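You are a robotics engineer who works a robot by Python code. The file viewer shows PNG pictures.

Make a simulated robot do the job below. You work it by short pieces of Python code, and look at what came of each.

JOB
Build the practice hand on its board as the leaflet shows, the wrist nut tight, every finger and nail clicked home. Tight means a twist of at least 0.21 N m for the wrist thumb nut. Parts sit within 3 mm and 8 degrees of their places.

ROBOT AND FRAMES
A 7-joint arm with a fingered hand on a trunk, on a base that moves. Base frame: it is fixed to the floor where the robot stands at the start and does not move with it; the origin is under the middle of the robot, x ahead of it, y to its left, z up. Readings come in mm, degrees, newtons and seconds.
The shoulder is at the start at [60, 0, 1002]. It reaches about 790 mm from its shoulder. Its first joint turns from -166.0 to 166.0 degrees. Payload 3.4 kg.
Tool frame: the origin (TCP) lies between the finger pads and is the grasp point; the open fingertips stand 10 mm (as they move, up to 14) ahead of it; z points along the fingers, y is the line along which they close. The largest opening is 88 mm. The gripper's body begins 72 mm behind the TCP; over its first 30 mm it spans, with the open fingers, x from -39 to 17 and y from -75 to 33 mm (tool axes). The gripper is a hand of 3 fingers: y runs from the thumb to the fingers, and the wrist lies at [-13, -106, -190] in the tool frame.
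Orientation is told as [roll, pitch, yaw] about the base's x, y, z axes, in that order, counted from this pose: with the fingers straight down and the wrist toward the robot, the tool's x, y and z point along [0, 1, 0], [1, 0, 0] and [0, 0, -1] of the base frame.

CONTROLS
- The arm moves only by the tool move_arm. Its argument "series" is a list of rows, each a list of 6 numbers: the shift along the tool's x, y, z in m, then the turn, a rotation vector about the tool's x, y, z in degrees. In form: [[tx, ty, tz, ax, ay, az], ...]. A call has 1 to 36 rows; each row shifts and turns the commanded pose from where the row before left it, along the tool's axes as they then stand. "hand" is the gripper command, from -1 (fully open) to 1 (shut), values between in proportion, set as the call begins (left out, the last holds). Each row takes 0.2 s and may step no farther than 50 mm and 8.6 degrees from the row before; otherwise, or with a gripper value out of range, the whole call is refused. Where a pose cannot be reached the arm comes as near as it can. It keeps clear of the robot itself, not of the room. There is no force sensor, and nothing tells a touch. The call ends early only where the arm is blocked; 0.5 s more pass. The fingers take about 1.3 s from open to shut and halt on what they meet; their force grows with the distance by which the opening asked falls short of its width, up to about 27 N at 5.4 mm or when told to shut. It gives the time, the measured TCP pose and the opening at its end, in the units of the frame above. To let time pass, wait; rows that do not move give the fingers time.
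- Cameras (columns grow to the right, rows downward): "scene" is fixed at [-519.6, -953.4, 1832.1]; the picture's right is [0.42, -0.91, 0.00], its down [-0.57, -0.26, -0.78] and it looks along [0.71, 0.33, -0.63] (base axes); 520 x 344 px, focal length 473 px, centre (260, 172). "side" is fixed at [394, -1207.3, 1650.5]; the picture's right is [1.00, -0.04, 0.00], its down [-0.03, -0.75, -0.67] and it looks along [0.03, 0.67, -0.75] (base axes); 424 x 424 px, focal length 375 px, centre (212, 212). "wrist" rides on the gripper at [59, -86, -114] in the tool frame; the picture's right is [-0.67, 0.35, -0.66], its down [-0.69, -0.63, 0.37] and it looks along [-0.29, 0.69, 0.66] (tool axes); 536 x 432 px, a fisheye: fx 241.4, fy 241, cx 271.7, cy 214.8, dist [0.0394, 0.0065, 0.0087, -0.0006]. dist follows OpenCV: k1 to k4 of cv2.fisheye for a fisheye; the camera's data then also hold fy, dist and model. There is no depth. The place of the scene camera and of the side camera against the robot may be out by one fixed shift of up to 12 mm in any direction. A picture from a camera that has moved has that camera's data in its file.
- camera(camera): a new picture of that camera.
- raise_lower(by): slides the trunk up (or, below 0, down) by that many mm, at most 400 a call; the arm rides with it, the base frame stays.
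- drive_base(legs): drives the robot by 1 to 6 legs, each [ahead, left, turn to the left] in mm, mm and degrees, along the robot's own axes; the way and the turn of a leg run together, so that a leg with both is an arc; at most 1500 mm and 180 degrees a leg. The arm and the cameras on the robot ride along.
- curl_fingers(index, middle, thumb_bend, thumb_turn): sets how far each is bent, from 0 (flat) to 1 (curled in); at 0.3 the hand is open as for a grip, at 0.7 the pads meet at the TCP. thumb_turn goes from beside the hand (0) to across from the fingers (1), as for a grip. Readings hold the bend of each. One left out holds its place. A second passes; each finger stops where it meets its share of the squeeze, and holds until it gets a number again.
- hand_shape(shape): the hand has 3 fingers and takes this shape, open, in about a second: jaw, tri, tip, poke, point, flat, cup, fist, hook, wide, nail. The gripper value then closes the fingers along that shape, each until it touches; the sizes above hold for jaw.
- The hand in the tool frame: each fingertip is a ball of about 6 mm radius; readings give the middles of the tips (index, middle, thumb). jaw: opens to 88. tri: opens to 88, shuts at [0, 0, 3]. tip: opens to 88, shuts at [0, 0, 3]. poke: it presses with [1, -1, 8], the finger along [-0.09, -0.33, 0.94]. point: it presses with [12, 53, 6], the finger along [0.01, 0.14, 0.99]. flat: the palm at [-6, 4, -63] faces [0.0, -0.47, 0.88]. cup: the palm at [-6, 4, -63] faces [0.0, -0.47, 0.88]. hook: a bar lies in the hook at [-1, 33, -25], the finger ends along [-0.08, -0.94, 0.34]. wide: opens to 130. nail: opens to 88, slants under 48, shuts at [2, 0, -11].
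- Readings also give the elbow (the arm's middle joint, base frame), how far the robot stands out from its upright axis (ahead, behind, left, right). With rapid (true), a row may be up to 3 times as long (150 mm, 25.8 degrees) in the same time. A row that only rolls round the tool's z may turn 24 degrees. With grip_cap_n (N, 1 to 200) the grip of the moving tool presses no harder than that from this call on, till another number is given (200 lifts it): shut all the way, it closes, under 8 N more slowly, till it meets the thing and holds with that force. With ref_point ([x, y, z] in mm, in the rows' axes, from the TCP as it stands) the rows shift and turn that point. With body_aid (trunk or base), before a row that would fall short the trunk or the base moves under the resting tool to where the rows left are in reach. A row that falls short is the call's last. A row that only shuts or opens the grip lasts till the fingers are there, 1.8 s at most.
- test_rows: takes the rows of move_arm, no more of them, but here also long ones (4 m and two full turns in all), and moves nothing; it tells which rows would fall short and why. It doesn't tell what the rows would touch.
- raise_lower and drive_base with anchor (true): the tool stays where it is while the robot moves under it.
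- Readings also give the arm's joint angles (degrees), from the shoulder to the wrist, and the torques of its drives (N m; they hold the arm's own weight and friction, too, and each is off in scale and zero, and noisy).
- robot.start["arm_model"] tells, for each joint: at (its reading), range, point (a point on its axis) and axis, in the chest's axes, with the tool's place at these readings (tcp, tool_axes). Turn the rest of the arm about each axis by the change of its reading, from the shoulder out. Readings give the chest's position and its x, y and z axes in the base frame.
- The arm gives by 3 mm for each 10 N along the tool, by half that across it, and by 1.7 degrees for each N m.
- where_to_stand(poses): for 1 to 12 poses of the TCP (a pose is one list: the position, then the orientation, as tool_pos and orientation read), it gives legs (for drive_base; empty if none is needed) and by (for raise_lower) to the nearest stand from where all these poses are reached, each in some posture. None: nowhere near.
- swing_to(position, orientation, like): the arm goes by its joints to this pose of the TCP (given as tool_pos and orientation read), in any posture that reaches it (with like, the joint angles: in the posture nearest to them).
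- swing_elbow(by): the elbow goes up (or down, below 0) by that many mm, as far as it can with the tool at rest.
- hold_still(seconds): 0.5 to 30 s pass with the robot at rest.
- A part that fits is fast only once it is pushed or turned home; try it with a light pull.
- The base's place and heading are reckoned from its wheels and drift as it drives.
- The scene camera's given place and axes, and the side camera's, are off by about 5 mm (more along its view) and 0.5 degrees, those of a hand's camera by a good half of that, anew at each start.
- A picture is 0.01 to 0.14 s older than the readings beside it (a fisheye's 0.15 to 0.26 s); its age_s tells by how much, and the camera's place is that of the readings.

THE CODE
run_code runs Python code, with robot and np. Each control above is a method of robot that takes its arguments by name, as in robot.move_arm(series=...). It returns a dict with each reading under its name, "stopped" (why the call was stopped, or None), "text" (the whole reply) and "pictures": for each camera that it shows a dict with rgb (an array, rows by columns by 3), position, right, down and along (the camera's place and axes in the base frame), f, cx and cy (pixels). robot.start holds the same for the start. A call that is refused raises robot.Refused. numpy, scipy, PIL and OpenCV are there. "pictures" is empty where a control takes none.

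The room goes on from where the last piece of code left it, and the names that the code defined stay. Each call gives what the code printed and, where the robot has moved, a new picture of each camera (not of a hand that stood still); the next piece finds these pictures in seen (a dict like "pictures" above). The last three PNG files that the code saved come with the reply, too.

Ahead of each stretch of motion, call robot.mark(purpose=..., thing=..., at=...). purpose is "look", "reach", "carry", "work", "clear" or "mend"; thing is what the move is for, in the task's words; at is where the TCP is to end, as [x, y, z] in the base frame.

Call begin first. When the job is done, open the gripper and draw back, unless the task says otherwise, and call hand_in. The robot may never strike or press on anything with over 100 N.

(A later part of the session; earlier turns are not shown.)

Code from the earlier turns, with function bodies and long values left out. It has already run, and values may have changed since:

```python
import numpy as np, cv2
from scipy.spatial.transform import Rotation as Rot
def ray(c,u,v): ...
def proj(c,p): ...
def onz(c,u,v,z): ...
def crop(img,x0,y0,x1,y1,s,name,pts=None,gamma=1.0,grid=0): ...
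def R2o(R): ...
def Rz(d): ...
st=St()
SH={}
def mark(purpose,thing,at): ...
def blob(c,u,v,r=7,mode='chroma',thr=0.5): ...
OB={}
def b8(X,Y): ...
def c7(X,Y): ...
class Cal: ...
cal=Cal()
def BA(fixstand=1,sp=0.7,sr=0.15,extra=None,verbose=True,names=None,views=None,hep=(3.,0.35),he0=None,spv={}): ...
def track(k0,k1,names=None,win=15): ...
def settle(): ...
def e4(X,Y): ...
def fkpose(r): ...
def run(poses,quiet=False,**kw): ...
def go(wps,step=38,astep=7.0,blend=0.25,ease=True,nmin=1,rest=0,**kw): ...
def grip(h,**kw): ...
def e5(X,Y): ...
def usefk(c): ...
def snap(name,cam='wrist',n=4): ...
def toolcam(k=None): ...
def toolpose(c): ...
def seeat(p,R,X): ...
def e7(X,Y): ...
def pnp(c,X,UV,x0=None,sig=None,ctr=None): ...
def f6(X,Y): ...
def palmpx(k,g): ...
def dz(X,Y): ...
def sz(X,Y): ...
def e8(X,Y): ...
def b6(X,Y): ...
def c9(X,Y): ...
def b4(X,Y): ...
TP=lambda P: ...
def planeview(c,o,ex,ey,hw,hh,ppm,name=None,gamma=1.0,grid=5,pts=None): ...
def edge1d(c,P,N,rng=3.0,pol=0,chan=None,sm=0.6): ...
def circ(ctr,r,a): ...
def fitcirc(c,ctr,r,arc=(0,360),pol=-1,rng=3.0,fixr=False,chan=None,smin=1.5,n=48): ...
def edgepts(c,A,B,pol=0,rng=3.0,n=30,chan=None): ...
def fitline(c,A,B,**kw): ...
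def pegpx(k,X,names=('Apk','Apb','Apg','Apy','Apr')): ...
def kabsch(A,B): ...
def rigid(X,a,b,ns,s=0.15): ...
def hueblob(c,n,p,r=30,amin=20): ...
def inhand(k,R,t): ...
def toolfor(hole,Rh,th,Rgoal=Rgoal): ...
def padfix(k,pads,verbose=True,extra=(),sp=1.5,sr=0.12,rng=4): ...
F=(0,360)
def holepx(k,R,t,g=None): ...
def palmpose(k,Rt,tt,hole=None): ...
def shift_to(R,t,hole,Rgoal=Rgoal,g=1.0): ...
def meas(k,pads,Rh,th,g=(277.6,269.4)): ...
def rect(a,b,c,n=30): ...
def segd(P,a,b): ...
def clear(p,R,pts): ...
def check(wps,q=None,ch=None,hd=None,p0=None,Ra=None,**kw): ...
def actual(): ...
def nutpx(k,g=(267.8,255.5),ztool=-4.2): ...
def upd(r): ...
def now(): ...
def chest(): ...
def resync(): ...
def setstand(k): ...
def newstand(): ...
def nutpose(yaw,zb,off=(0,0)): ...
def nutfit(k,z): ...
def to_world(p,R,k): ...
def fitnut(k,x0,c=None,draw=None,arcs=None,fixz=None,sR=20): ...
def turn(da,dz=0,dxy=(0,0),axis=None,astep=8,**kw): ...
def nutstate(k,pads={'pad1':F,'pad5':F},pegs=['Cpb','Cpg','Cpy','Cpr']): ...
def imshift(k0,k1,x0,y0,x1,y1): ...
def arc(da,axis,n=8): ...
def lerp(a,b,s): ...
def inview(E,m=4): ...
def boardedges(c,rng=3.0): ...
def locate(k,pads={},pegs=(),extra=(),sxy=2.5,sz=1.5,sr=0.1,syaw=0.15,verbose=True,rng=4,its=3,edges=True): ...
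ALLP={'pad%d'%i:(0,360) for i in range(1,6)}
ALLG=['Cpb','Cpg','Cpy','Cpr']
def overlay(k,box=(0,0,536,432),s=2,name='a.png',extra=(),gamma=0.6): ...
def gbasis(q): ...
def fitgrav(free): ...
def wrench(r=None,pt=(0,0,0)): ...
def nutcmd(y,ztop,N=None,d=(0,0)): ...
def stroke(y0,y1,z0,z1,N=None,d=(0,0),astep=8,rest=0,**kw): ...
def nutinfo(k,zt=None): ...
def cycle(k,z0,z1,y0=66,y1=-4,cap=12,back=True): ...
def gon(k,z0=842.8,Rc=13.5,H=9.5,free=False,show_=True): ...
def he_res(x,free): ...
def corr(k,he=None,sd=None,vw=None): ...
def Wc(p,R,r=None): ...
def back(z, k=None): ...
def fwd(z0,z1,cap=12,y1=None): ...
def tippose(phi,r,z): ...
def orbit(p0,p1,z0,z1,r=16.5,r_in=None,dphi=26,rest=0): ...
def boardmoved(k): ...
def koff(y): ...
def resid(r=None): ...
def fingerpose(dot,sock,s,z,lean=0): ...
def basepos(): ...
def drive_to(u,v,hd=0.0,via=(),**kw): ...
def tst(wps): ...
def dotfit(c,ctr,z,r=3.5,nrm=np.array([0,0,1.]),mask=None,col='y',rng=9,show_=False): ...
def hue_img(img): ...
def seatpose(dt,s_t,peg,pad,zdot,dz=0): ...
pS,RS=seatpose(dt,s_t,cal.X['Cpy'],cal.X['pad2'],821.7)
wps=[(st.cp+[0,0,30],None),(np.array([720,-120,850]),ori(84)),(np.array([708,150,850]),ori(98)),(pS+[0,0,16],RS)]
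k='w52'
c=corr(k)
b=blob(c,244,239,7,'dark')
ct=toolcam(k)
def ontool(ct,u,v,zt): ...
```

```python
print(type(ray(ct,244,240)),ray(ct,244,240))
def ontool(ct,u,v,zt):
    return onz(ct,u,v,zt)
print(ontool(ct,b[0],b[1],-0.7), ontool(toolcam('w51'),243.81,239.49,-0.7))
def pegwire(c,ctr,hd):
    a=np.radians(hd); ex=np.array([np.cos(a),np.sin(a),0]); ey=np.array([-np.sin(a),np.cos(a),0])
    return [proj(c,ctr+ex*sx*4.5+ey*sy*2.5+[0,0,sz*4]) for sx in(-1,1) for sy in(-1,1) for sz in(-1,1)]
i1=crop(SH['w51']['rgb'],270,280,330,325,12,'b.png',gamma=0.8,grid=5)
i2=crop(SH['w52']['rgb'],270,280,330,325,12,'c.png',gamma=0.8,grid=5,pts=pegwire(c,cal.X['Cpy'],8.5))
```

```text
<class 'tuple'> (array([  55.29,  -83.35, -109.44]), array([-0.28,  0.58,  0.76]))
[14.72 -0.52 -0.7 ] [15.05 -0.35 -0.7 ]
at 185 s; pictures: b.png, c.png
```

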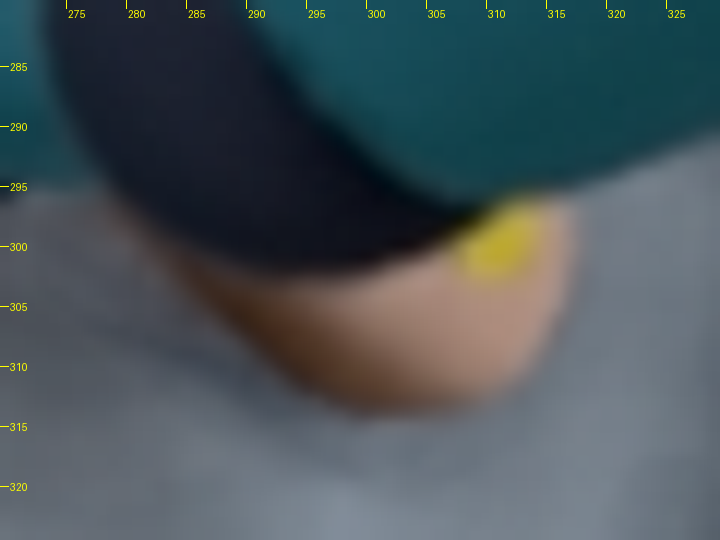

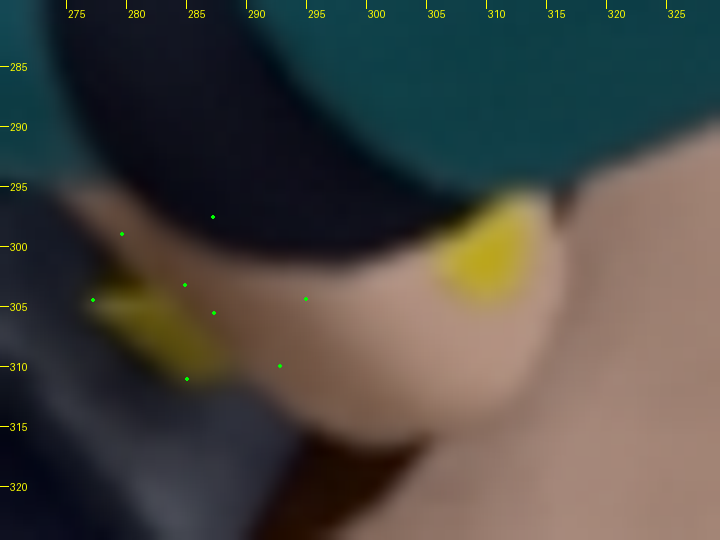

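```python
ct=toolcam('w52')
for zs in (-0.7,0,0.7):
    S=onz(ct,244.1,240.05,zs)
    for zd in (-4.8,-4,-3,-2):
        D=onz(ct,309.9,299.2,zd); print(zs,zd,S,D,round(np.linalg.norm(D-S),2))
print(np.linalg.norm(cal.X['Aid']-cal.X['Ais']))
# synthetic check of the dot: ellipse outline
c=SH['w52']
D=onz(ct,309.9,299.2,-4)
crop(c['rgb'],295,285,325,315,24,'c.png',gamma=0.9,grid=5,pts=[proj(ct,D+3.5*np.array([np.cos(a),np.sin(a),0])) for a in np.linspace(0,6.28,24)])
c0=corr('w51'); 
crop(c0['rgb'],190,174,220,204,24,'b.png',gamma=0.9,grid=5,pts=[proj(c0,cal.X['Atr']+3.5*np.array([np.cos(a),np.sin(a),0])) for a in np.linspace(0,6.28,24)])
```

```text
-0.7 -4.8 [14.72 -0.51 -0.7 ] [-45.04  -3.73  -4.8 ] 59.98
-0.7 -4 [14.72 -0.51 -0.7 ] [-45.81  -3.12  -4.  ] 60.67
-0.7 -3 [14.72 -0.51 -0.7 ] [-46.77  -2.36  -3.  ] 61.55
-0.7 -2 [14.72 -0.51 -0.7 ] [-47.73  -1.6   -2.  ] 62.46
0 -4.8 [14.45  0.02  0.  ] [-45.04  -3.73  -4.8 ] 59.81
0 -4 [14.45  0.02  0.  ] [-45.81  -3.12  -4.  ] 60.48
0 -3 [14.45  0.02  0.  ] [-46.77  -2.36  -3.  ] 61.34
0 -2 [14.45  0.02  0.  ] [-47.73  -1.6   -2.  ] 62.23
0.7 -4.8 [14.19  0.55  0.7 ] [-45.04  -3.73  -4.8 ] 59.64
0.7 -4 [14.19  0.55  0.7 ] [-45.81  -3.12  -4.  ] 60.3
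0.7 -3 [14.19  0.55  0.7 ] [-46.77  -2.36  -3.  ] 61.14
0.7 -2 [14.19  0.55  0.7 ] [-47.73  -1.6   -2.  ] 62.01
59.863774626508224
at 185 s; pictures: c.png, b.png
```

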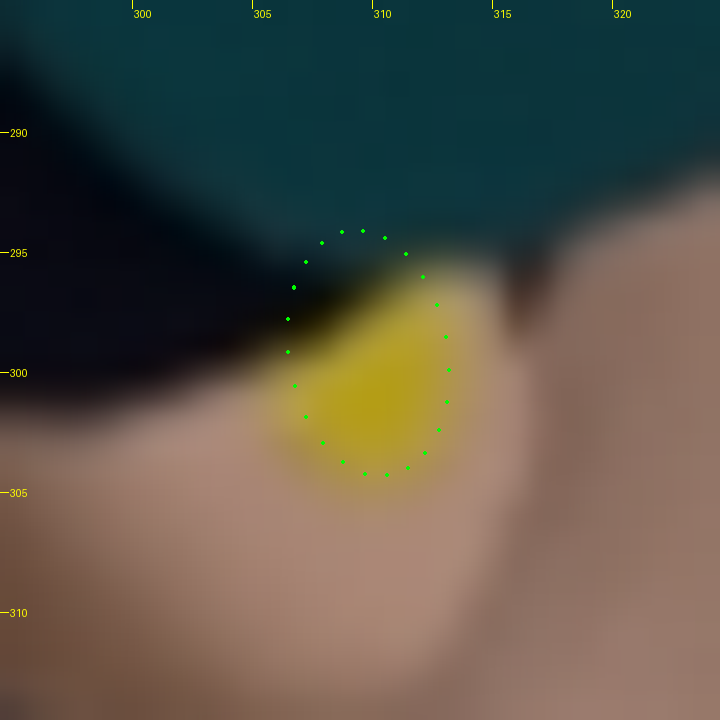

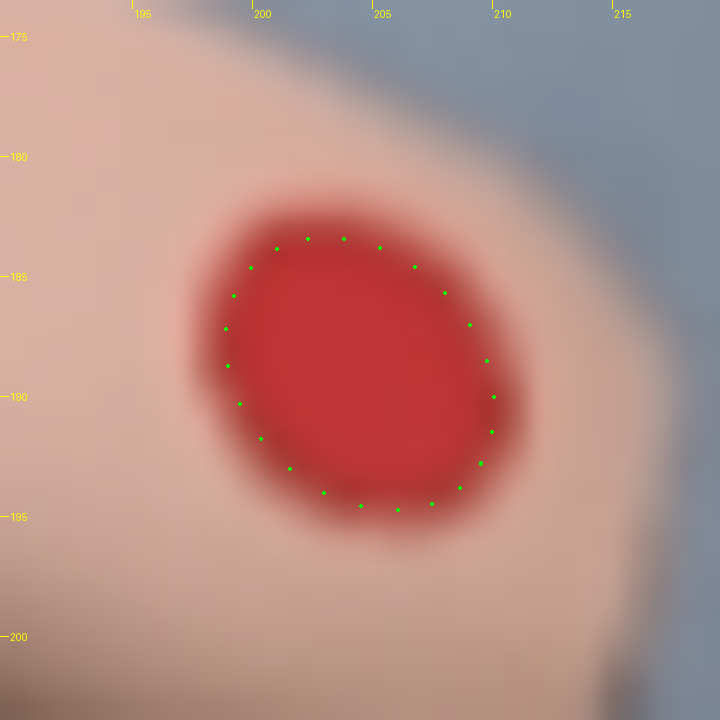

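```python
dt=np.array([-45.2,-3.1,-4.5]); s_t=np.array([14.6,-0.3,-0.4])
pS,RS=seatpose(dt,s_t,cal.X['Cpy'],cal.X['pad2'],821.7); print(pS,R2o(RS))
p,R=to_world(pS,RS,'w52'); print(p,R2o(R),st.cp)
W0=wrench()[0]
go([(p+[0,0,10.5],R),(p+[0,0,2.0],R)],step=4,rest=3)
snap('w53')
print(st.r['fingertips'],wrench()[0]-W0)
k='w53'
locate(k,pads={n:F for n in ['pad3','pad4','pad1']},pegs=['Cpr'])
c=corr(k)
crop(c['rgb'],190,180,400,410,4,'b.png',gamma=0.6,grid=20)
crop(c['rgb'],270,280,330,325,12,'c.png',gamma=0.8,grid=5,pts=pegwire(c,cal.X['Cpy'],8.5))
```

```text
[707.2  195.05 817.2 ] [  0.     0.   101.26]
[708.41 193.61 818.26] [ -0.04   0.06 101.11] [707.22 194.88 830.89]
t 186.6 stop None p [707.66 194.05 820.65] o [ -0.1    0.1  101.06] w 10.6 jaw bend [0.66, 0.67, 0.64, 1.0]
   q [   9.5   56.7   24.5   81.5   21.8   50.  -109.9] elbow [ 507.97    2.96 1194.  ] base [214.45  23.29] 0.7 chest z 1076.5 tq [-0.11, -11.08, 2.44, -3.8, 0.3, 0.09, 0.03]
   read-cmd [-0.75  0.44  0.38] [-0.02 -0.07 -0.04]
[[4.9, 9.5, 4.3], [-9.2, 9.9, 3.5], [-0.5, -13.6, 2.9]] [-0.51 -0.67  1.45]
view w53 [-1.4  -0.73  0.03  0.06 -0.06  0.27] {'pad3': 0.13, 'pad1': 0.11, 'Cpr': 0.32} edges 36 0.21 tool [706.68 193.47 819.87] [  0.03  -0.01 101.35]
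at 187 s; pictures: scene, wrist, side, b.png, c.png
```

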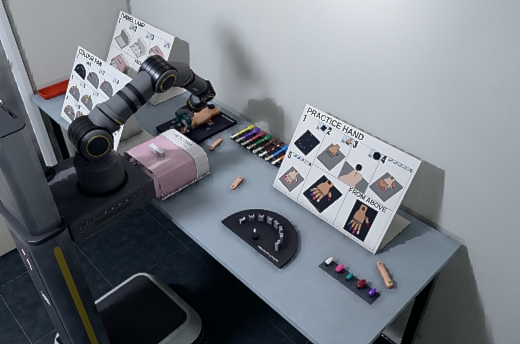

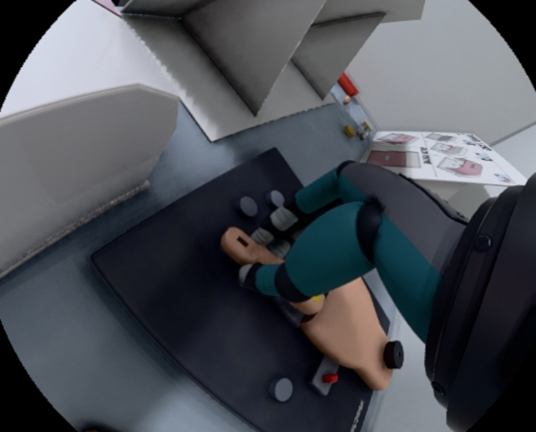

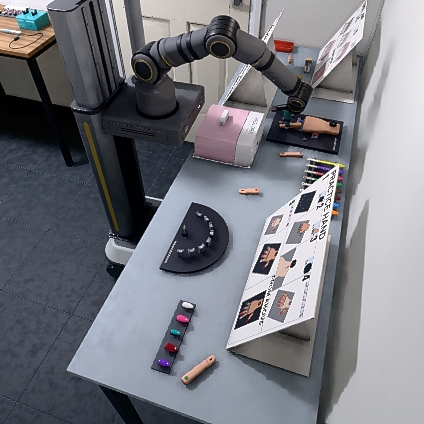

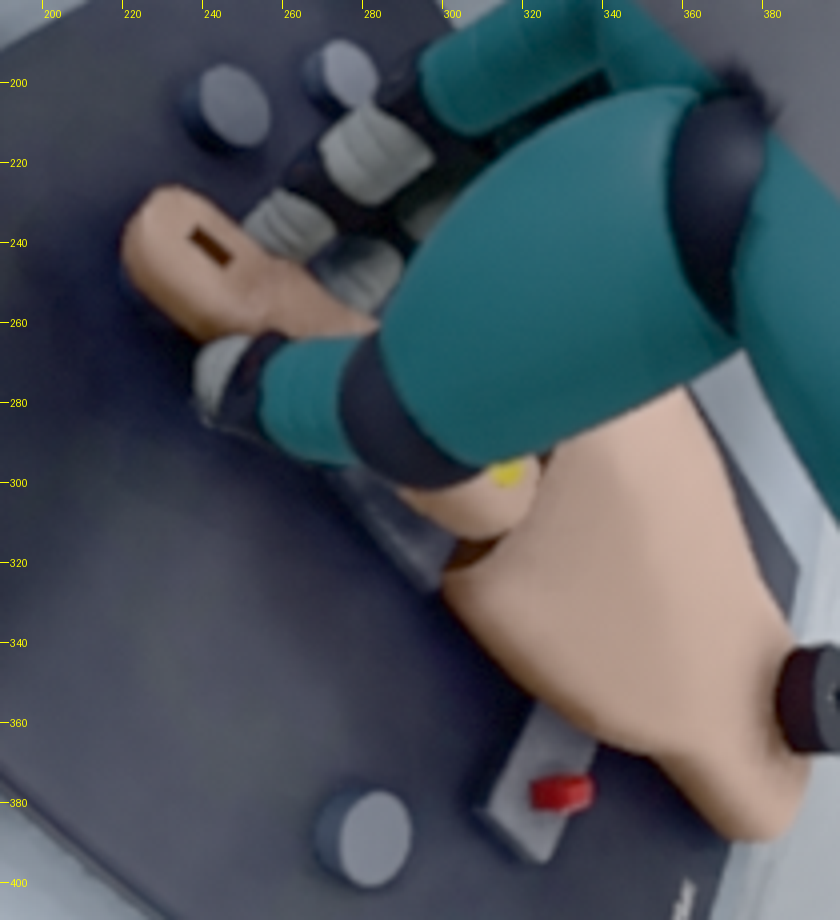

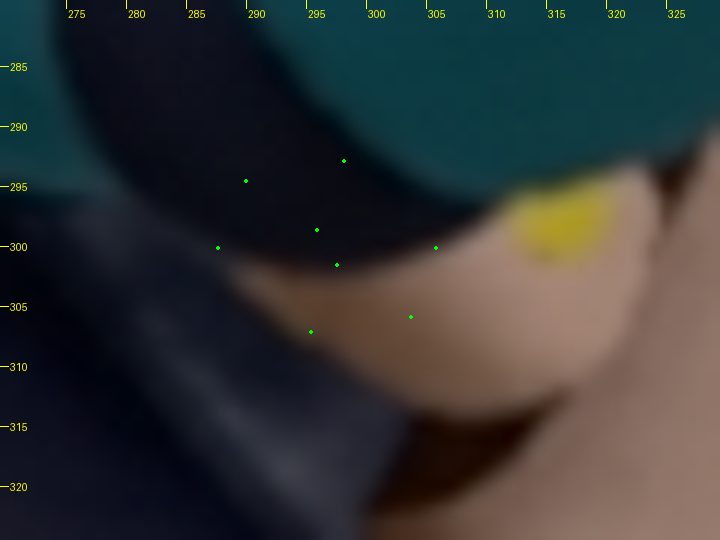

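```python
from scipy.optimize import brentq
def inhand(k,suv,duv,L,piv=np.array([-1.0,3.0]),s0=None,d0=None):
    """finger pitched about the grip: returns dot & socket in tool frame; s0,d0 = level poses (x,z)"""
    ct=toolcam(k)
    def f(th):
        Rm=np.array([[np.cos(th),-np.sin(th)],[np.sin(th),np.cos(th)]])
        s=piv+Rm@(s0-piv); d=piv+Rm@(d0-piv)
        S=onz(ct,suv[0],suv[1],s[1]); D=onz(ct,duv[0],duv[1],d[1])
        return S,D
    th=brentq(lambda t: np.linalg.norm(f(t)[0]-f(t)[1])-L,-0.4,0.4)
    return f(th)+(np.degrees(th),)
k='w53'; c=corr(k); p,R=toolpose(c)
b=blob(c,242.5,241,7,'dark'); print(b)
for L in (59.6,60.1,60.6):
    S,D,th=inhand(k,b,(316.3,295.4),L,s0=np.array([14.6,-0.4]),d0=np.array([-45.2,-4.5]))
    Dw=p+R@D; Sw=p+R@S; ax=(Dw-Sw); 
    t=np.radians(th); dn=R@np.array([-np.sin(t),0,np.cos(t)])
    print(L,S,D,round(th,1),'dot',Dw,'sock',Sw,'hole mouth',Dw+14.7*dn,'peg',cal.X['Cpy'])
```

```text
[242.39 241.44]
59.6 [14.26 -0.22  1.84] [-43.97  -2.42 -10.68] 8.1 dot [750.27 199.75 830.52] sock [692.75 190.45 818.04] hole mouth [752.3  200.16 815.97] peg [752.13 200.83 811.04]
60.1 [14.34 -0.39  1.61] [-44.6   -1.92 -10.06] 7.3 dot [750.78 200.37 829.9 ] sock [692.7  190.26 818.27] hole mouth [752.61 200.74 815.32] peg [752.13 200.83 811.04]
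60.6 [14.42 -0.56  1.39] [-45.19  -1.43  -9.46] 6.5 dot [751.27 200.96 829.31] sock [692.65 190.09 818.49] hole mouth [752.9  201.29 814.7 ] peg [752.13 200.83 811.04]
at 187 s; pictures: none, as the robot has not moved
```

```python
p0=st.cp.copy()
go([(p0+[0,1.2,-0.5],None),(p0+[0,1.3,-3.2],None)],step=1.2,rest=3)
snap('w54')
print(st.r['fingertips'],wrench()[0]-W0)
def fview(k,pads=('pad3','pad4','pad1'),pegs=('Cpr',),peg='Cpy',hd=8.5):
    locate(k,pads={n:F for n in pads},pegs=list(pegs))
    c=corr(k)
    crop(c['rgb'],190,180,400,410,4,'b.png',gamma=0.6,grid=20)
    crop(c['rgb'],270,280,330,325,12,'c.png',gamma=0.8,grid=5,pts=pegwire(c,cal.X[peg],hd))
fview('w54')
```

```text
t 188.3 stop None p [707.92 193.61 818.55] o [ -0.2    0.1  101.06] w 11.0 jaw bend [0.66, 0.67, 0.63, 1.0]
   q [   9.4   56.9   24.5   81.3   21.7   49.9 -109.9] elbow [ 507.96   -0.33 1194.8 ] base [214.45  23.29] 0.7 chest z 1076.5 tq [-0.42, -9.48, 1.91, -2.94, 0.12, -0.14, 0.0]
   read-cmd [-0.49 -1.29  1.48] [-0.   -0.16 -0.04]
[[4.9, 9.5, 4.3], [-9.2, 9.9, 3.5], [-0.5, -13.6, 2.9]] [-0.46 -1.39  5.62]
view w54 [-1.81 -0.26 -0.07  0.08 -0.02  0.18] {'pad3': 0.14, 'pad1': 0.07, 'Cpr': 0.36} edges 35 0.2 tool [706.67 194.2  819.08] [ -0.04   0.02 101.3 ]
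at 188 s; pictures: scene, wrist, side, b.png, c.png
```

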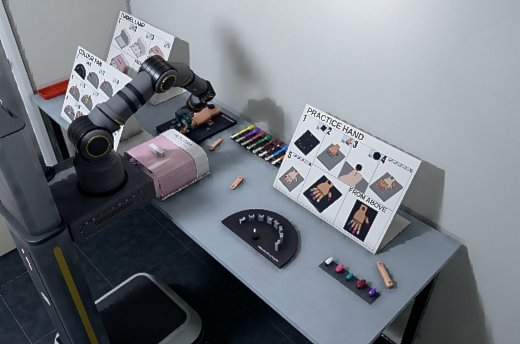

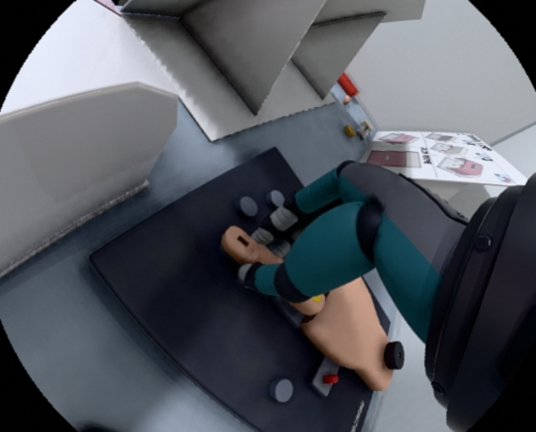

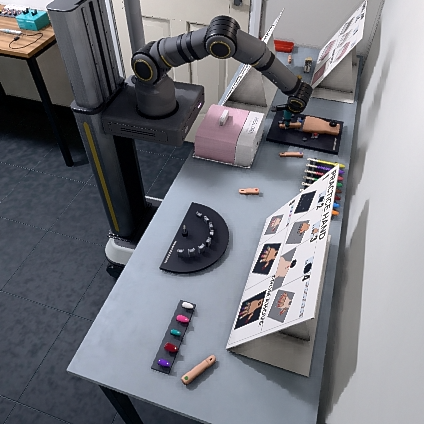

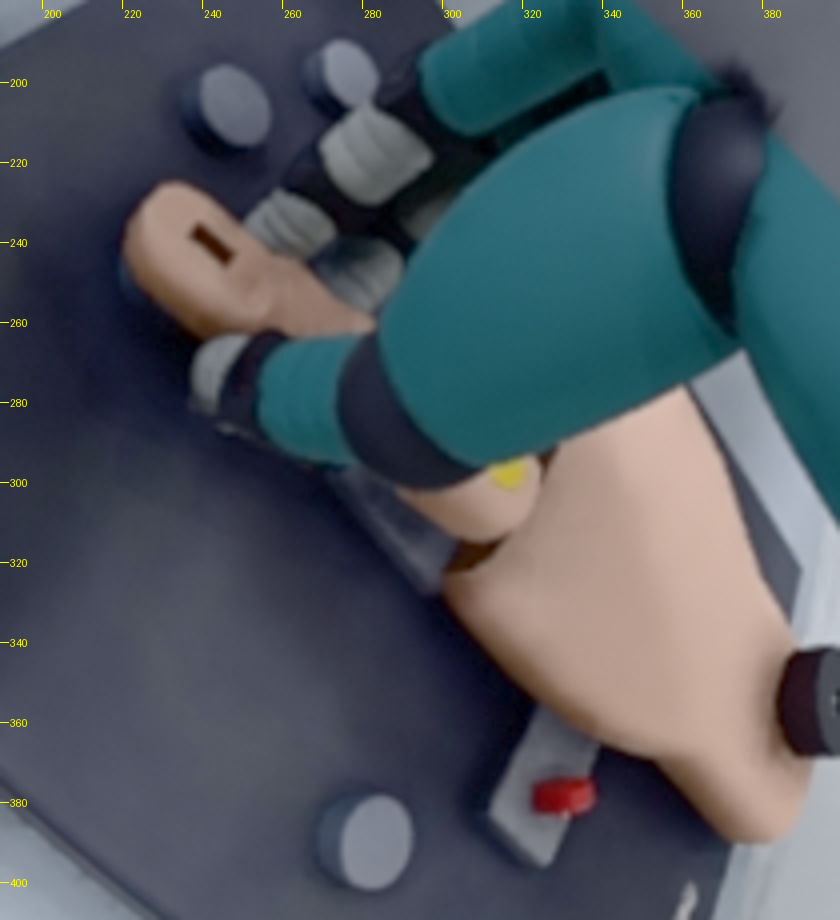

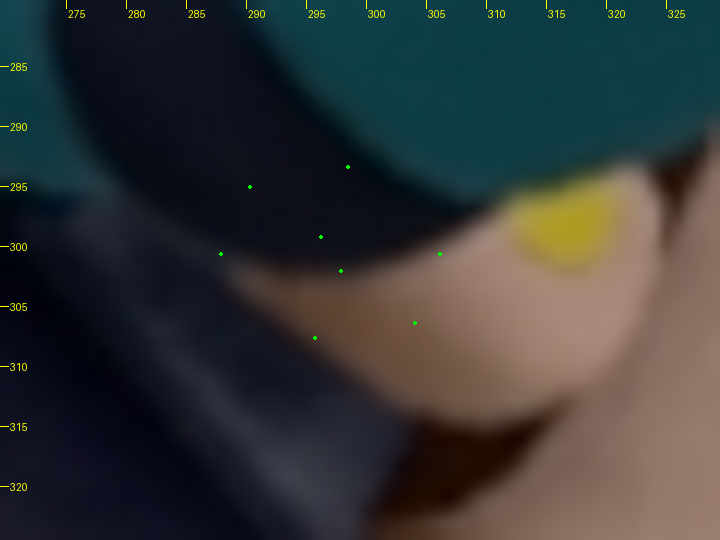

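```python
mark('work','index finger',st.cp)
def swing(pt,ang,p0,R0,d=(0,0,0)):
    Q=Rz(ang); pt=np.array([pt[0],pt[1],p0[2]])
    return (pt+Q@(p0-pt)+np.array(d,float),Q@R0)
P1,R1=st.cp.copy(),st.cR.copy()
tip=P1+R1@np.array([14,0,0])
go([swing(tip,2.5,P1,R1,(0,0,0.5))],nmin=3,rest=3,hand=1,grip_cap_n=16)
snap('w55')
print(st.r['fingertips'],wrench()[0]-W0)
fview('w55')
def fstate(k,suv,duv,L=59.6,th0=14.9):
    c=corr(k); p,R=toolpose(c); b=blob(c,suv[0],suv[1],7,'dark')
    S,D,th=inhand(k,b,duv,L,s0=np.array([14.6,-0.4]),d0=np.array([-45.2,-4.5]))
    Dw=p+R@D; Sw=p+R@S; t=np.radians(th); dn=R@np.array([-np.sin(t),0,np.cos(t)])
    print(k,S,D,round(th,1),'dot',Dw,'sock',Sw,'mouth',Dw+th0*dn)
```

```text
t 189.6 stop None p [707.9  195.19 819.35] o [ -0.3    0.1  103.46] w 11.3 jaw bend [0.67, 0.68, 0.62, 1.0]
   q [   9.    57.6   24.5   79.9   20.7   51.5 -110.9] elbow [ 506.96    4.93 1191.6 ] base [214.55  23.32] 0.7 chest z 1076.5 tq [-0.83, -9.39, 2.31, -2.86, 0.2, 0.13, 0.0]
   read-cmd [-0.38 -0.31  1.78] [ 0.03 -0.26 -0.14]
[[6.4, 10.8, 3.1], [-8.6, 9.6, 1.5], [0.5, -15.3, 1.8]] [-0.34 -1.91  5.12]
view w55 [-1.74 -0.32 -0.02  0.09 -0.    0.2 ] {'pad3': 0.18, 'pad1': 0.08, 'Cpr': 0.6} edges 34 0.2 tool [707.21 194.55 818.82] [ -0.23   0.09 103.6 ]
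at 190 s; pictures: scene, wrist, side, b.png, c.png
```

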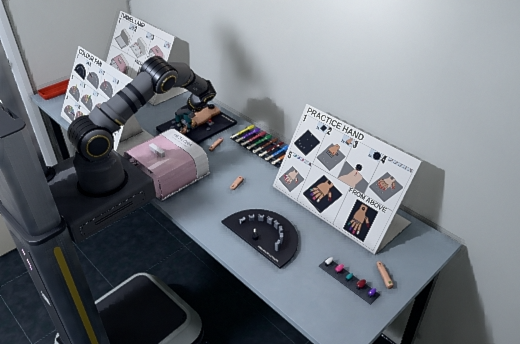

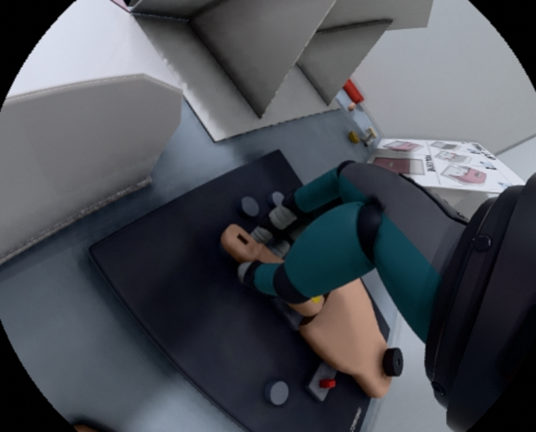

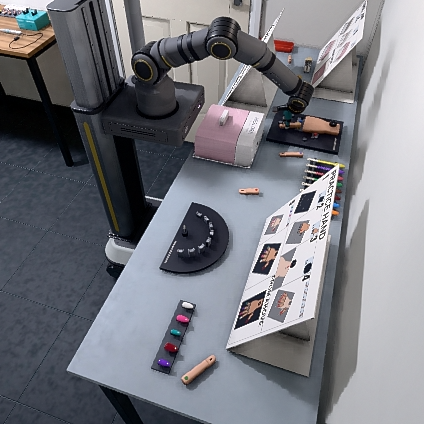

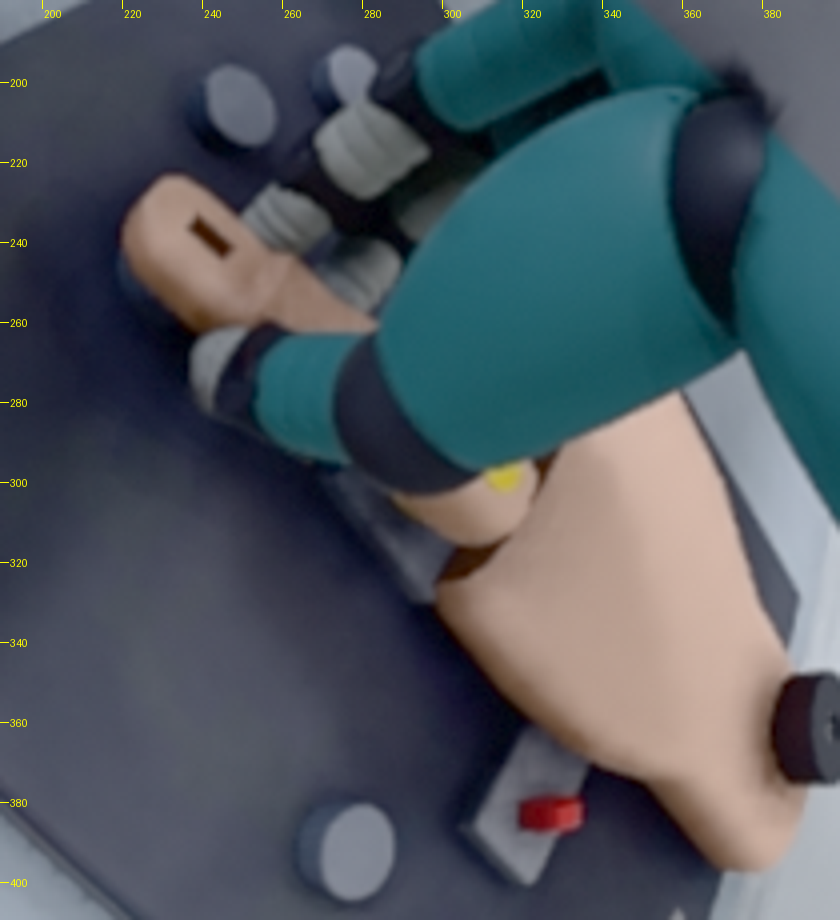

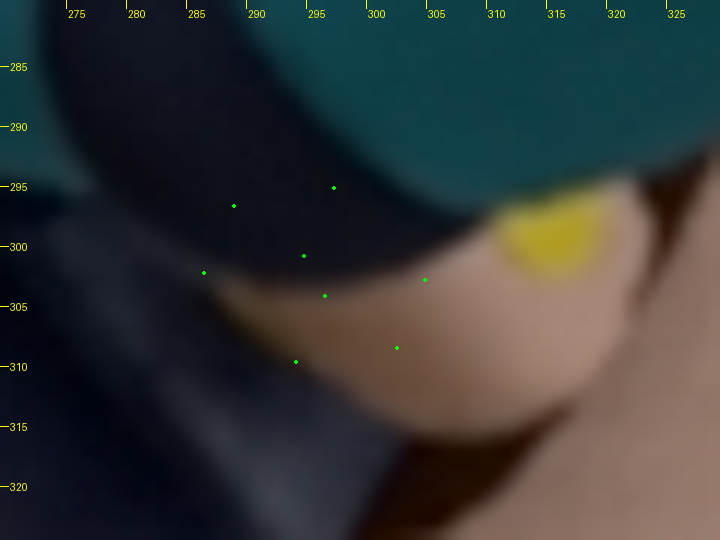

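```python
fstate('w53',(242.5,241),(316.3,295.4)); fstate('w54',(242.5,240.5),(316.7,295.9)); fstate('w55',(242,238.5),(315.5,296.7))
L0=np.array([790,-460,900.])
res=[]
for k,c in SH.items():
    try:
        cc=corr(k) if k.startswith('w') else c
        uv=proj(cc,L0); d=np.linalg.norm(np.array(cc['position'])-L0)
        if 20<uv[0]<c['rgb'].shape[1]-20 and 20<uv[1]<c['rgb'].shape[0]-20: res.append((round(d),k,np.round(uv)))
    except Exception as e: pass
print(sorted(res,key=lambda x:x[0])[:14])
```

```text
w53 [14.26 -0.22  1.84] [-43.97  -2.42 -10.68] 8.1 dot [750.27 199.75 830.52] sock [692.75 190.45 818.04] mouth [752.33 200.16 815.77]
w54 [14.2   0.52  2.11] [-43.74  -3.1  -11.39] 9.1 dot [750.16 199.74 830.5 ] sock [692.65 191.93 816.96] mouth [752.48 200.2  815.79]
w55 [14.97  1.31  2.15] [-42.77  -4.34 -11.5 ] 9.2 dot [749.75 200.39 830.5 ] sock [692.36 192.3  816.61] mouth [752.14 200.95 815.8 ]
[(562, 'w2', array([394., 370.])), (619, 'w1', array([339., 202.])), (682, 'w0', array([365., 236.])), (930, 'd0', array([286., 258.])), (930, 'd1', array([286., 258.])), (930, 'd2', array([286., 258.])), (930, 'd3', array([286., 258.])), (930, 'd4', array([286., 258.])), (930, 'd5', array([286., 258.])), (930, 'd6', array([286., 258.])), (930, 'd7', array([286., 258.])), (930, 'd8', array([286., 258.])), (930, 'd9', array([286., 258.])), (1475, 's0', array([337., 181.]))]
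at 190 s; pictures: none, as the robot has not moved
```

```python
c=SH['d0']; crop(c['rgb'],270,100,410,260,7,'a.png',gamma=1.0)
# closest views of the red / yellow peg
res=[]
for k,c in SH.items():
    if not k.startswith('w'): continue
    try:
        cc=corr(k)
        for n in ['Cpr','Cpy','Cpg']:
            uv=proj(cc,cal.X[n]); d=np.linalg.norm(np.array(cc['position'])-cal.X[n])
            if 20<uv[0]<516 and 20<uv[1]<412: res.append((round(d),k,n,np.round(uv)))
    except Exception as e: pass
print(sorted(res,key=lambda x:x[0])[:30])
crop(SH['w55']['rgb'],305,365,345,405,20,'b.png',gamma=0.7,pts=pegwire(corr('w55'),cal.X['Cpr'],40.6))
```

```text
[(113, 'w18', 'Cpr', array([161., 289.])), (113, 'w18', 'Cpy', array([100., 140.])), (114, 'w10', 'Cpy', array([169., 190.])), (114, 'w11', 'Cpy', array([170., 189.])), (123, 'w13', 'Cpy', array([148., 194.])), (123, 'w13_0', 'Cpy', array([148., 194.])), (123, 'w13_1', 'Cpy', array([148., 194.])), (124, 'w12', 'Cpy', array([149., 193.])), (124, 'w17', 'Cpr', array([149., 288.])), (125, 'w17', 'Cpy', array([ 91., 152.])), (125, 'w41', 'Cpr', array([156., 355.])), (125, 'w42', 'Cpr', array([158., 363.])), (126, 'w18', 'Cpg', array([130., 113.])), (127, 'w16', 'Cpy', array([ 89., 153.])), (127, 'w40', 'Cpr', array([152., 357.])), (129, 'w10', 'Cpr', array([191., 331.])), (129, 'w10', 'Cpg', array([193., 169.])), (129, 'w11', 'Cpr', array([191., 329.])), (129, 'w11', 'Cpg', array([194., 168.])), (131, 'w16', 'Cpr', array([141., 286.])), (135, 'w44', 'Cpg', array([ 46., 329.])), (137, 'w13', 'Cpr', array([169., 326.])), (137, 'w13', 'Cpg', array([173., 173.])), (137, 'w13_0', 'Cpr', array([169., 326.])), (137, 'w13_0', 'Cpg', array([173., 173.])), (137, 'w13_1', 'Cpr', array([169., 326.])), (137, 'w13_1', 'Cpg', array([173.,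 173.])), (137, 'w17', 'Cpg', array([119., 125.])), (137, 'w44', 'Cpy', array([ 66., 374.])), (138, 'w12', 'Cpr', array([170., 325.]))]
at 190 s; pictures: a.png, b.png
```

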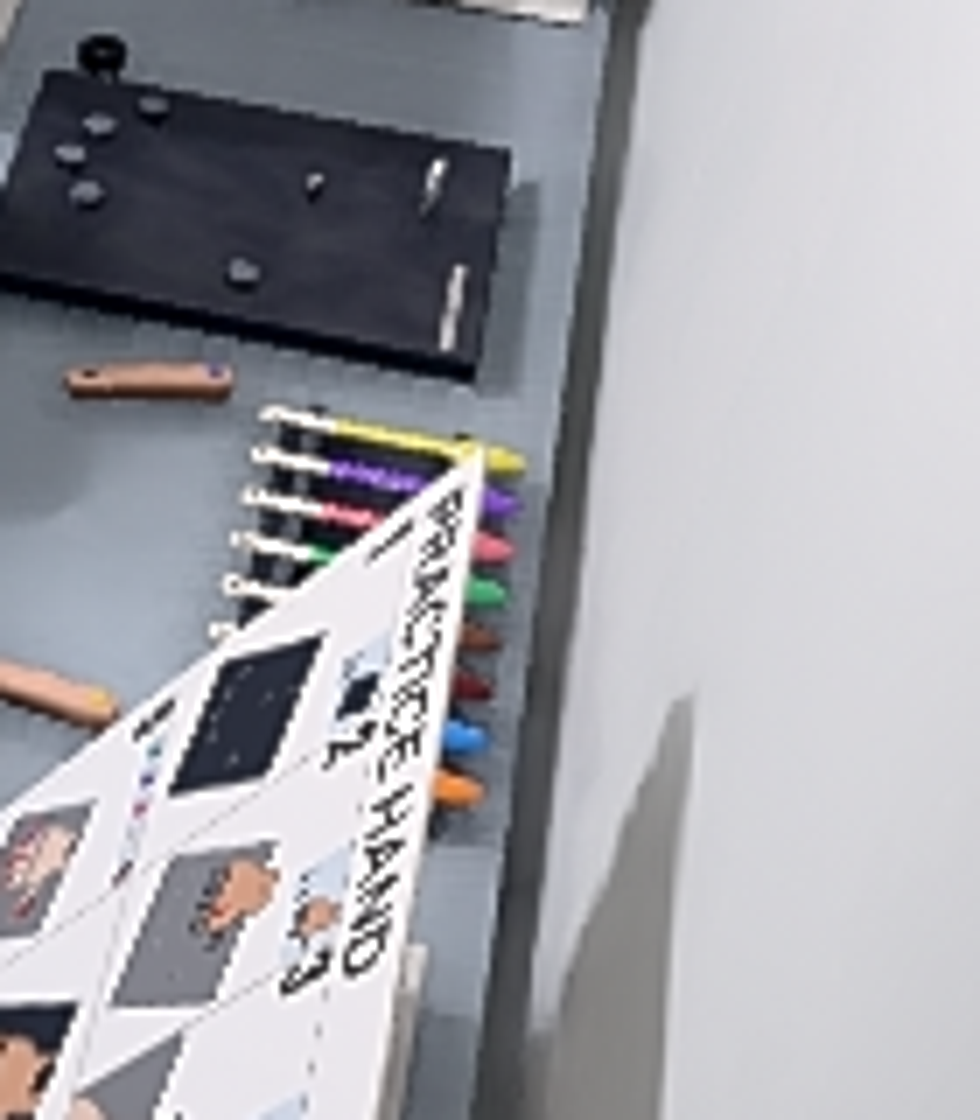

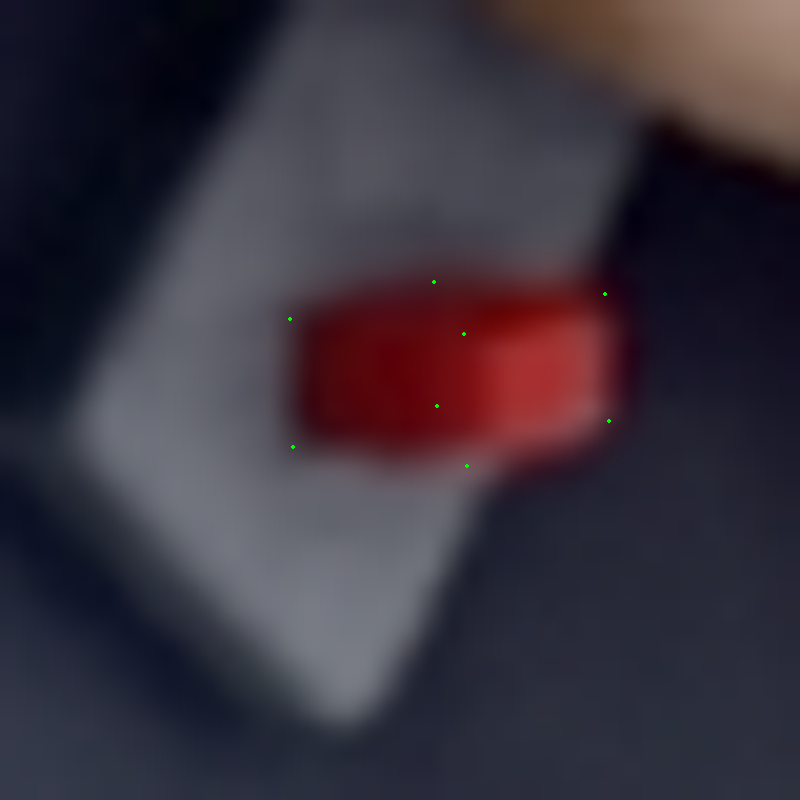

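```python
ax=np.array([np.cos(np.radians(8.5)),np.sin(np.radians(8.5)),0])
go([swing(tip,1.2,P1,R1,-2.2*ax+[0,0,0.5])],nmin=3,rest=3)
snap('w56')
print(st.r['fingertips'],wrench()[0]-W0)
fview('w56')
```

```text
t 190.9 stop None p [706.14 194.47 819.35] o [ -0.2    0.2  102.46] w 11.4 jaw bend [0.67, 0.67, 0.62, 1.0]
   q [   9.4   56.8   24.7   81.7   21.3   50.1 -110.7] elbow [ 508.93    2.34 1193.3 ] base [214.42  23.38] 0.7 chest z 1076.5 tq [-0.15, -10.52, 2.09, -3.83, 0.18, 0.21, 0.03]
   read-cmd [-0.04 -0.4   1.78] [-0.1  -0.19  0.16]
[[6.4, 10.8, 3.1], [-8.4, 9.9, 3.3], [0.5, -15.3, 1.8]] [-1.51 -0.41  2.2 ]
view w56 [-1.32 -0.83  0.34  0.09 -0.02  0.14] {'pad1': 0.02, 'Cpr': 0.44} edges 36 0.3 tool [704.59 194.56 818.75] [ -0.2    0.08 102.54]
at 191 s; pictures: scene, wrist, side, b.png, c.png
```

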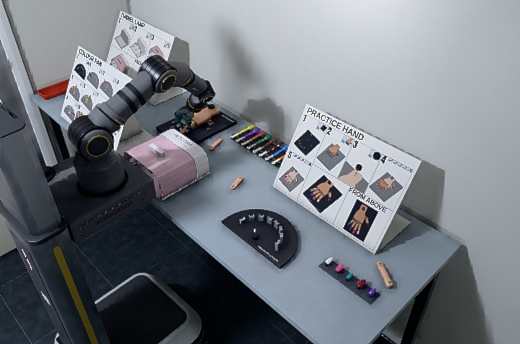

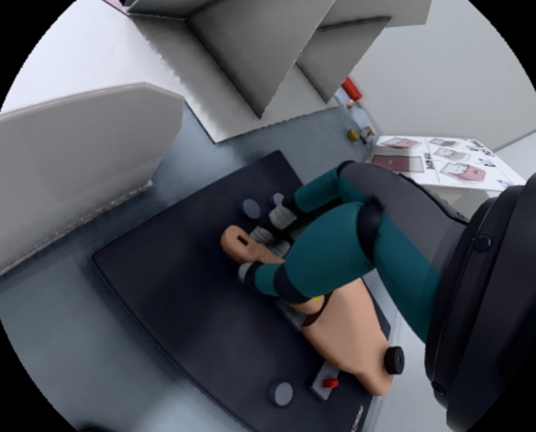

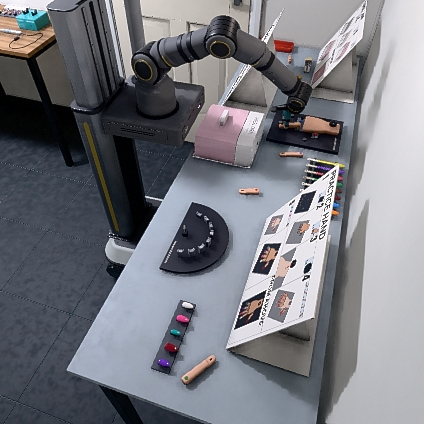

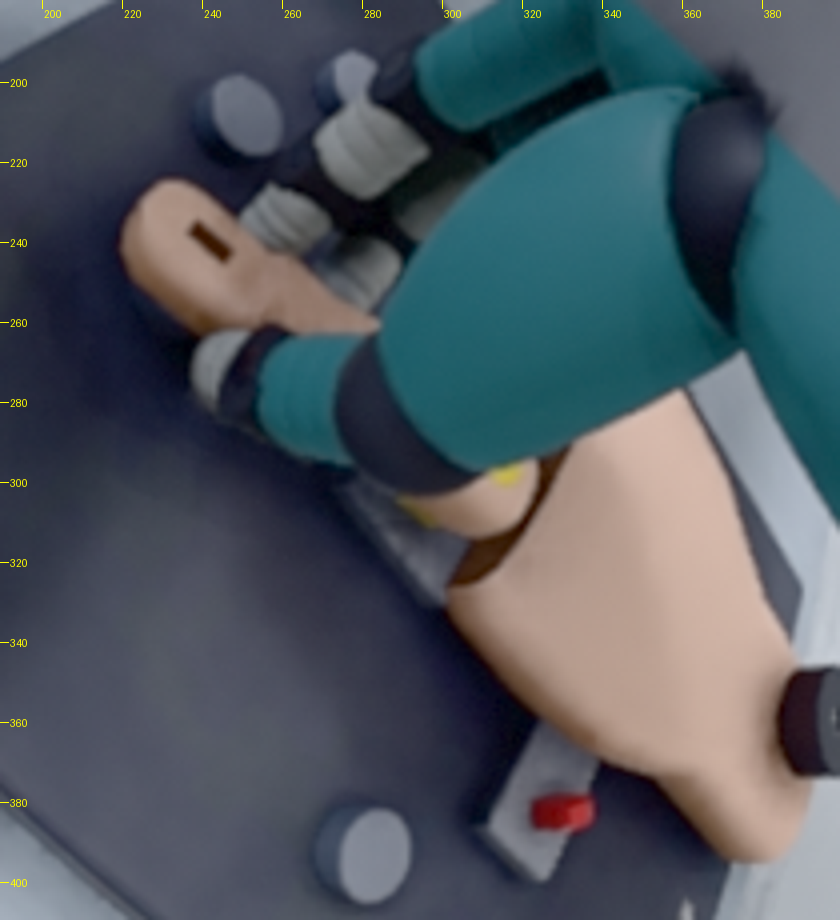

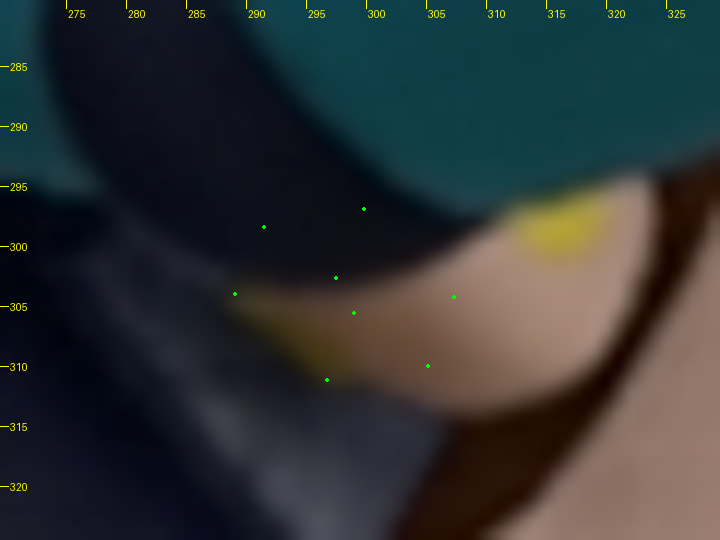

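```python
fstate('w56',(242,239.8),(316.0,294.8))
for L in (59,60.3):
    for a in [('w53',(242.5,241),(316.3,295.4)),('w55',(242,238.5),(315.5,296.7)),('w56',(242,239.8),(316.0,294.8))]: fstate(*a,L=L)
# stored views of the index finger on the table
res=[]
for k,c in SH.items():
    if not k.startswith('w'): continue
    try:
        if int(k[1:].split('_')[0])>50: continue
        cc=corr(k); uv=proj(cc,cal.X['Aid']); d=np.linalg.norm(np.array(cc['position'])-cal.X['Aid'])
        if 20<uv[0]<516 and 20<uv[1]<412: res.append((round(d),k,np.round(uv),np.round(cc['position'])))
    except Exception as e: pass
for r in sorted(res,key=lambda x:x[0])[:12]: print(r)
```

```text
w56 [14.67  0.49  1.85] [-43.53  -2.24 -10.7 ] 8.2 dot [747.53 201.83 829.61] sock [690.17 191.85 816.84] mouth [749.65 202.28 814.86]
w53 [14.15  0.    2.14] [-43.18  -3.07 -11.46] 9.2 dot [749.63 198.96 831.31] sock [692.81 190.68 817.75] mouth [751.95 199.43 816.6 ]
w55 [14.84  1.58  2.49] [-41.85  -5.08 -12.41] 10.5 dot [749.02 199.46 831.42] sock [692.42 192.59 816.27] mouth [751.72 200.08 816.78]
w56 [14.56  0.71  2.15] [-42.72  -2.9  -11.51] 9.3 dot [746.88 201.01 830.41] sock [690.23 192.09 816.54] mouth [749.27 201.52 815.71]
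w53 [14.37 -0.46  1.52] [-44.84  -1.72  -9.82] 7.0 dot [750.98 200.61 829.66] sock [692.68 190.19 818.36] mouth [752.75 200.96 814.87]
w55 [15.1   1.04  1.78] [-43.75  -3.55 -10.52] 7.9 dot [750.52 201.39 829.52] sock [692.29 192.   816.98] mouth [752.58 201.86 814.77]
w56 [14.79  0.24  1.52] [-44.41  -1.52  -9.83] 7.0 dot [748.23 202.72 828.73] sock [690.1  191.58 817.17] mouth [750.06 203.11 813.95]
(170, 'w50', array([314., 297.]), array([ 649., -237.,  903.]))
(202, 'w48', array([264., 307.]), array([ 651., -233.,  952.]))
(203, 'w49', array([265., 306.]), array([ 650., -233.,  952.]))
(303, 'w7', array([202., 408.]), array([ 578., -155., 1035.]))
(389, 'w5', array([387., 395.]), array([ 396., -241.,  901.]))
(389, 'w6', array([387., 395.]), array([ 396., -240.,  901.]))
(404, 'w4', array([361., 397.]), array([ 394., -243.,  941.]))
(432, 'w3', array([336., 396.]), array([ 383., -241.,  988.]))
(533, 'w2', array([319., 248.]), array([ 313., -220., 1075.]))
(598, 'w1', array([231., 141.]), array([ 295., -201., 1166.]))
(682, 'w0', array([280., 164.]), array([ 198., -253., 1167.]))
at 191 s; pictures: none, as the robot has not moved
```

```python
def tipdown(p0,R0,pt,ang,d=(0,0,0)):
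    """turn about the tool's y through pt so that the tool's -x side goes down"""
    y=R0[:,1]
    for s in (1,-1):
        Q=Rot.from_rotvec(s*np.radians(abs(ang))*y).as_matrix()
        if np.sign(-(Q@(-R0[:,0])-(-R0[:,0]))[2])==np.sign(ang): break
    return (pt+Q@(p0-pt)+np.array(d,float),Q@R0)
P2,R2=st.cp.copy(),st.cR.copy()
pv=P2+R2@np.array([13,0,11.])
lat=np.array([-ax[1],ax[0],0])
w=[tipdown(P2,R2,pv,1.0,0.3*ax-0.3*lat+[0,0,-0.6]),tipdown(P2,R2,pv,4.0,3.0*ax-0.7*lat+[0,0,-0.6])]
print(w[-1][0]-P2,R2o(w[-1][1]))
go(w,step=0.9,nmin=5,rest=3)
snap('w57')
print(st.r['fingertips'],wrench()[0]-W0)
fview('w57')
```

```text
[ 3.79 -0.09 -1.53] [  3.96   0.06 102.31]
t 193.0 stop None p [707.99 195.23 817.85] o [  3.8    0.1  102.46] w 11.4 jaw bend [0.67, 0.68, 0.62, 1.0]
   q [   7.2   59.7   23.1   75.4   20.2   56.  -106.8] elbow [ 513.96    8.55 1181.7 ] base [214.45  23.29] 0.7 chest z 1076.5 tq [0.42, -10.54, 1.45, -3.96, 0.01, -0.51, -0.05]
   read-cmd [-1.98  0.45  1.82] [-0.   -0.16  0.16]
[[6.4, 10.8, 3.1], [-9.8, 9.8, 1.9], [0.5, -15.3, 1.8]] [-2.35 -0.37  4.96]
view w57 [-2.21 -0.6  -0.45  0.07  0.02  0.19] {'pad3': 0.26, 'pad1': 0.11, 'Cpr': 0.36} edges 36 0.25 tool [706.67 195.11 818.36] [  3.77  -0.02 102.69]
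at 193 s; pictures: scene, wrist, side, b.png, c.png
```

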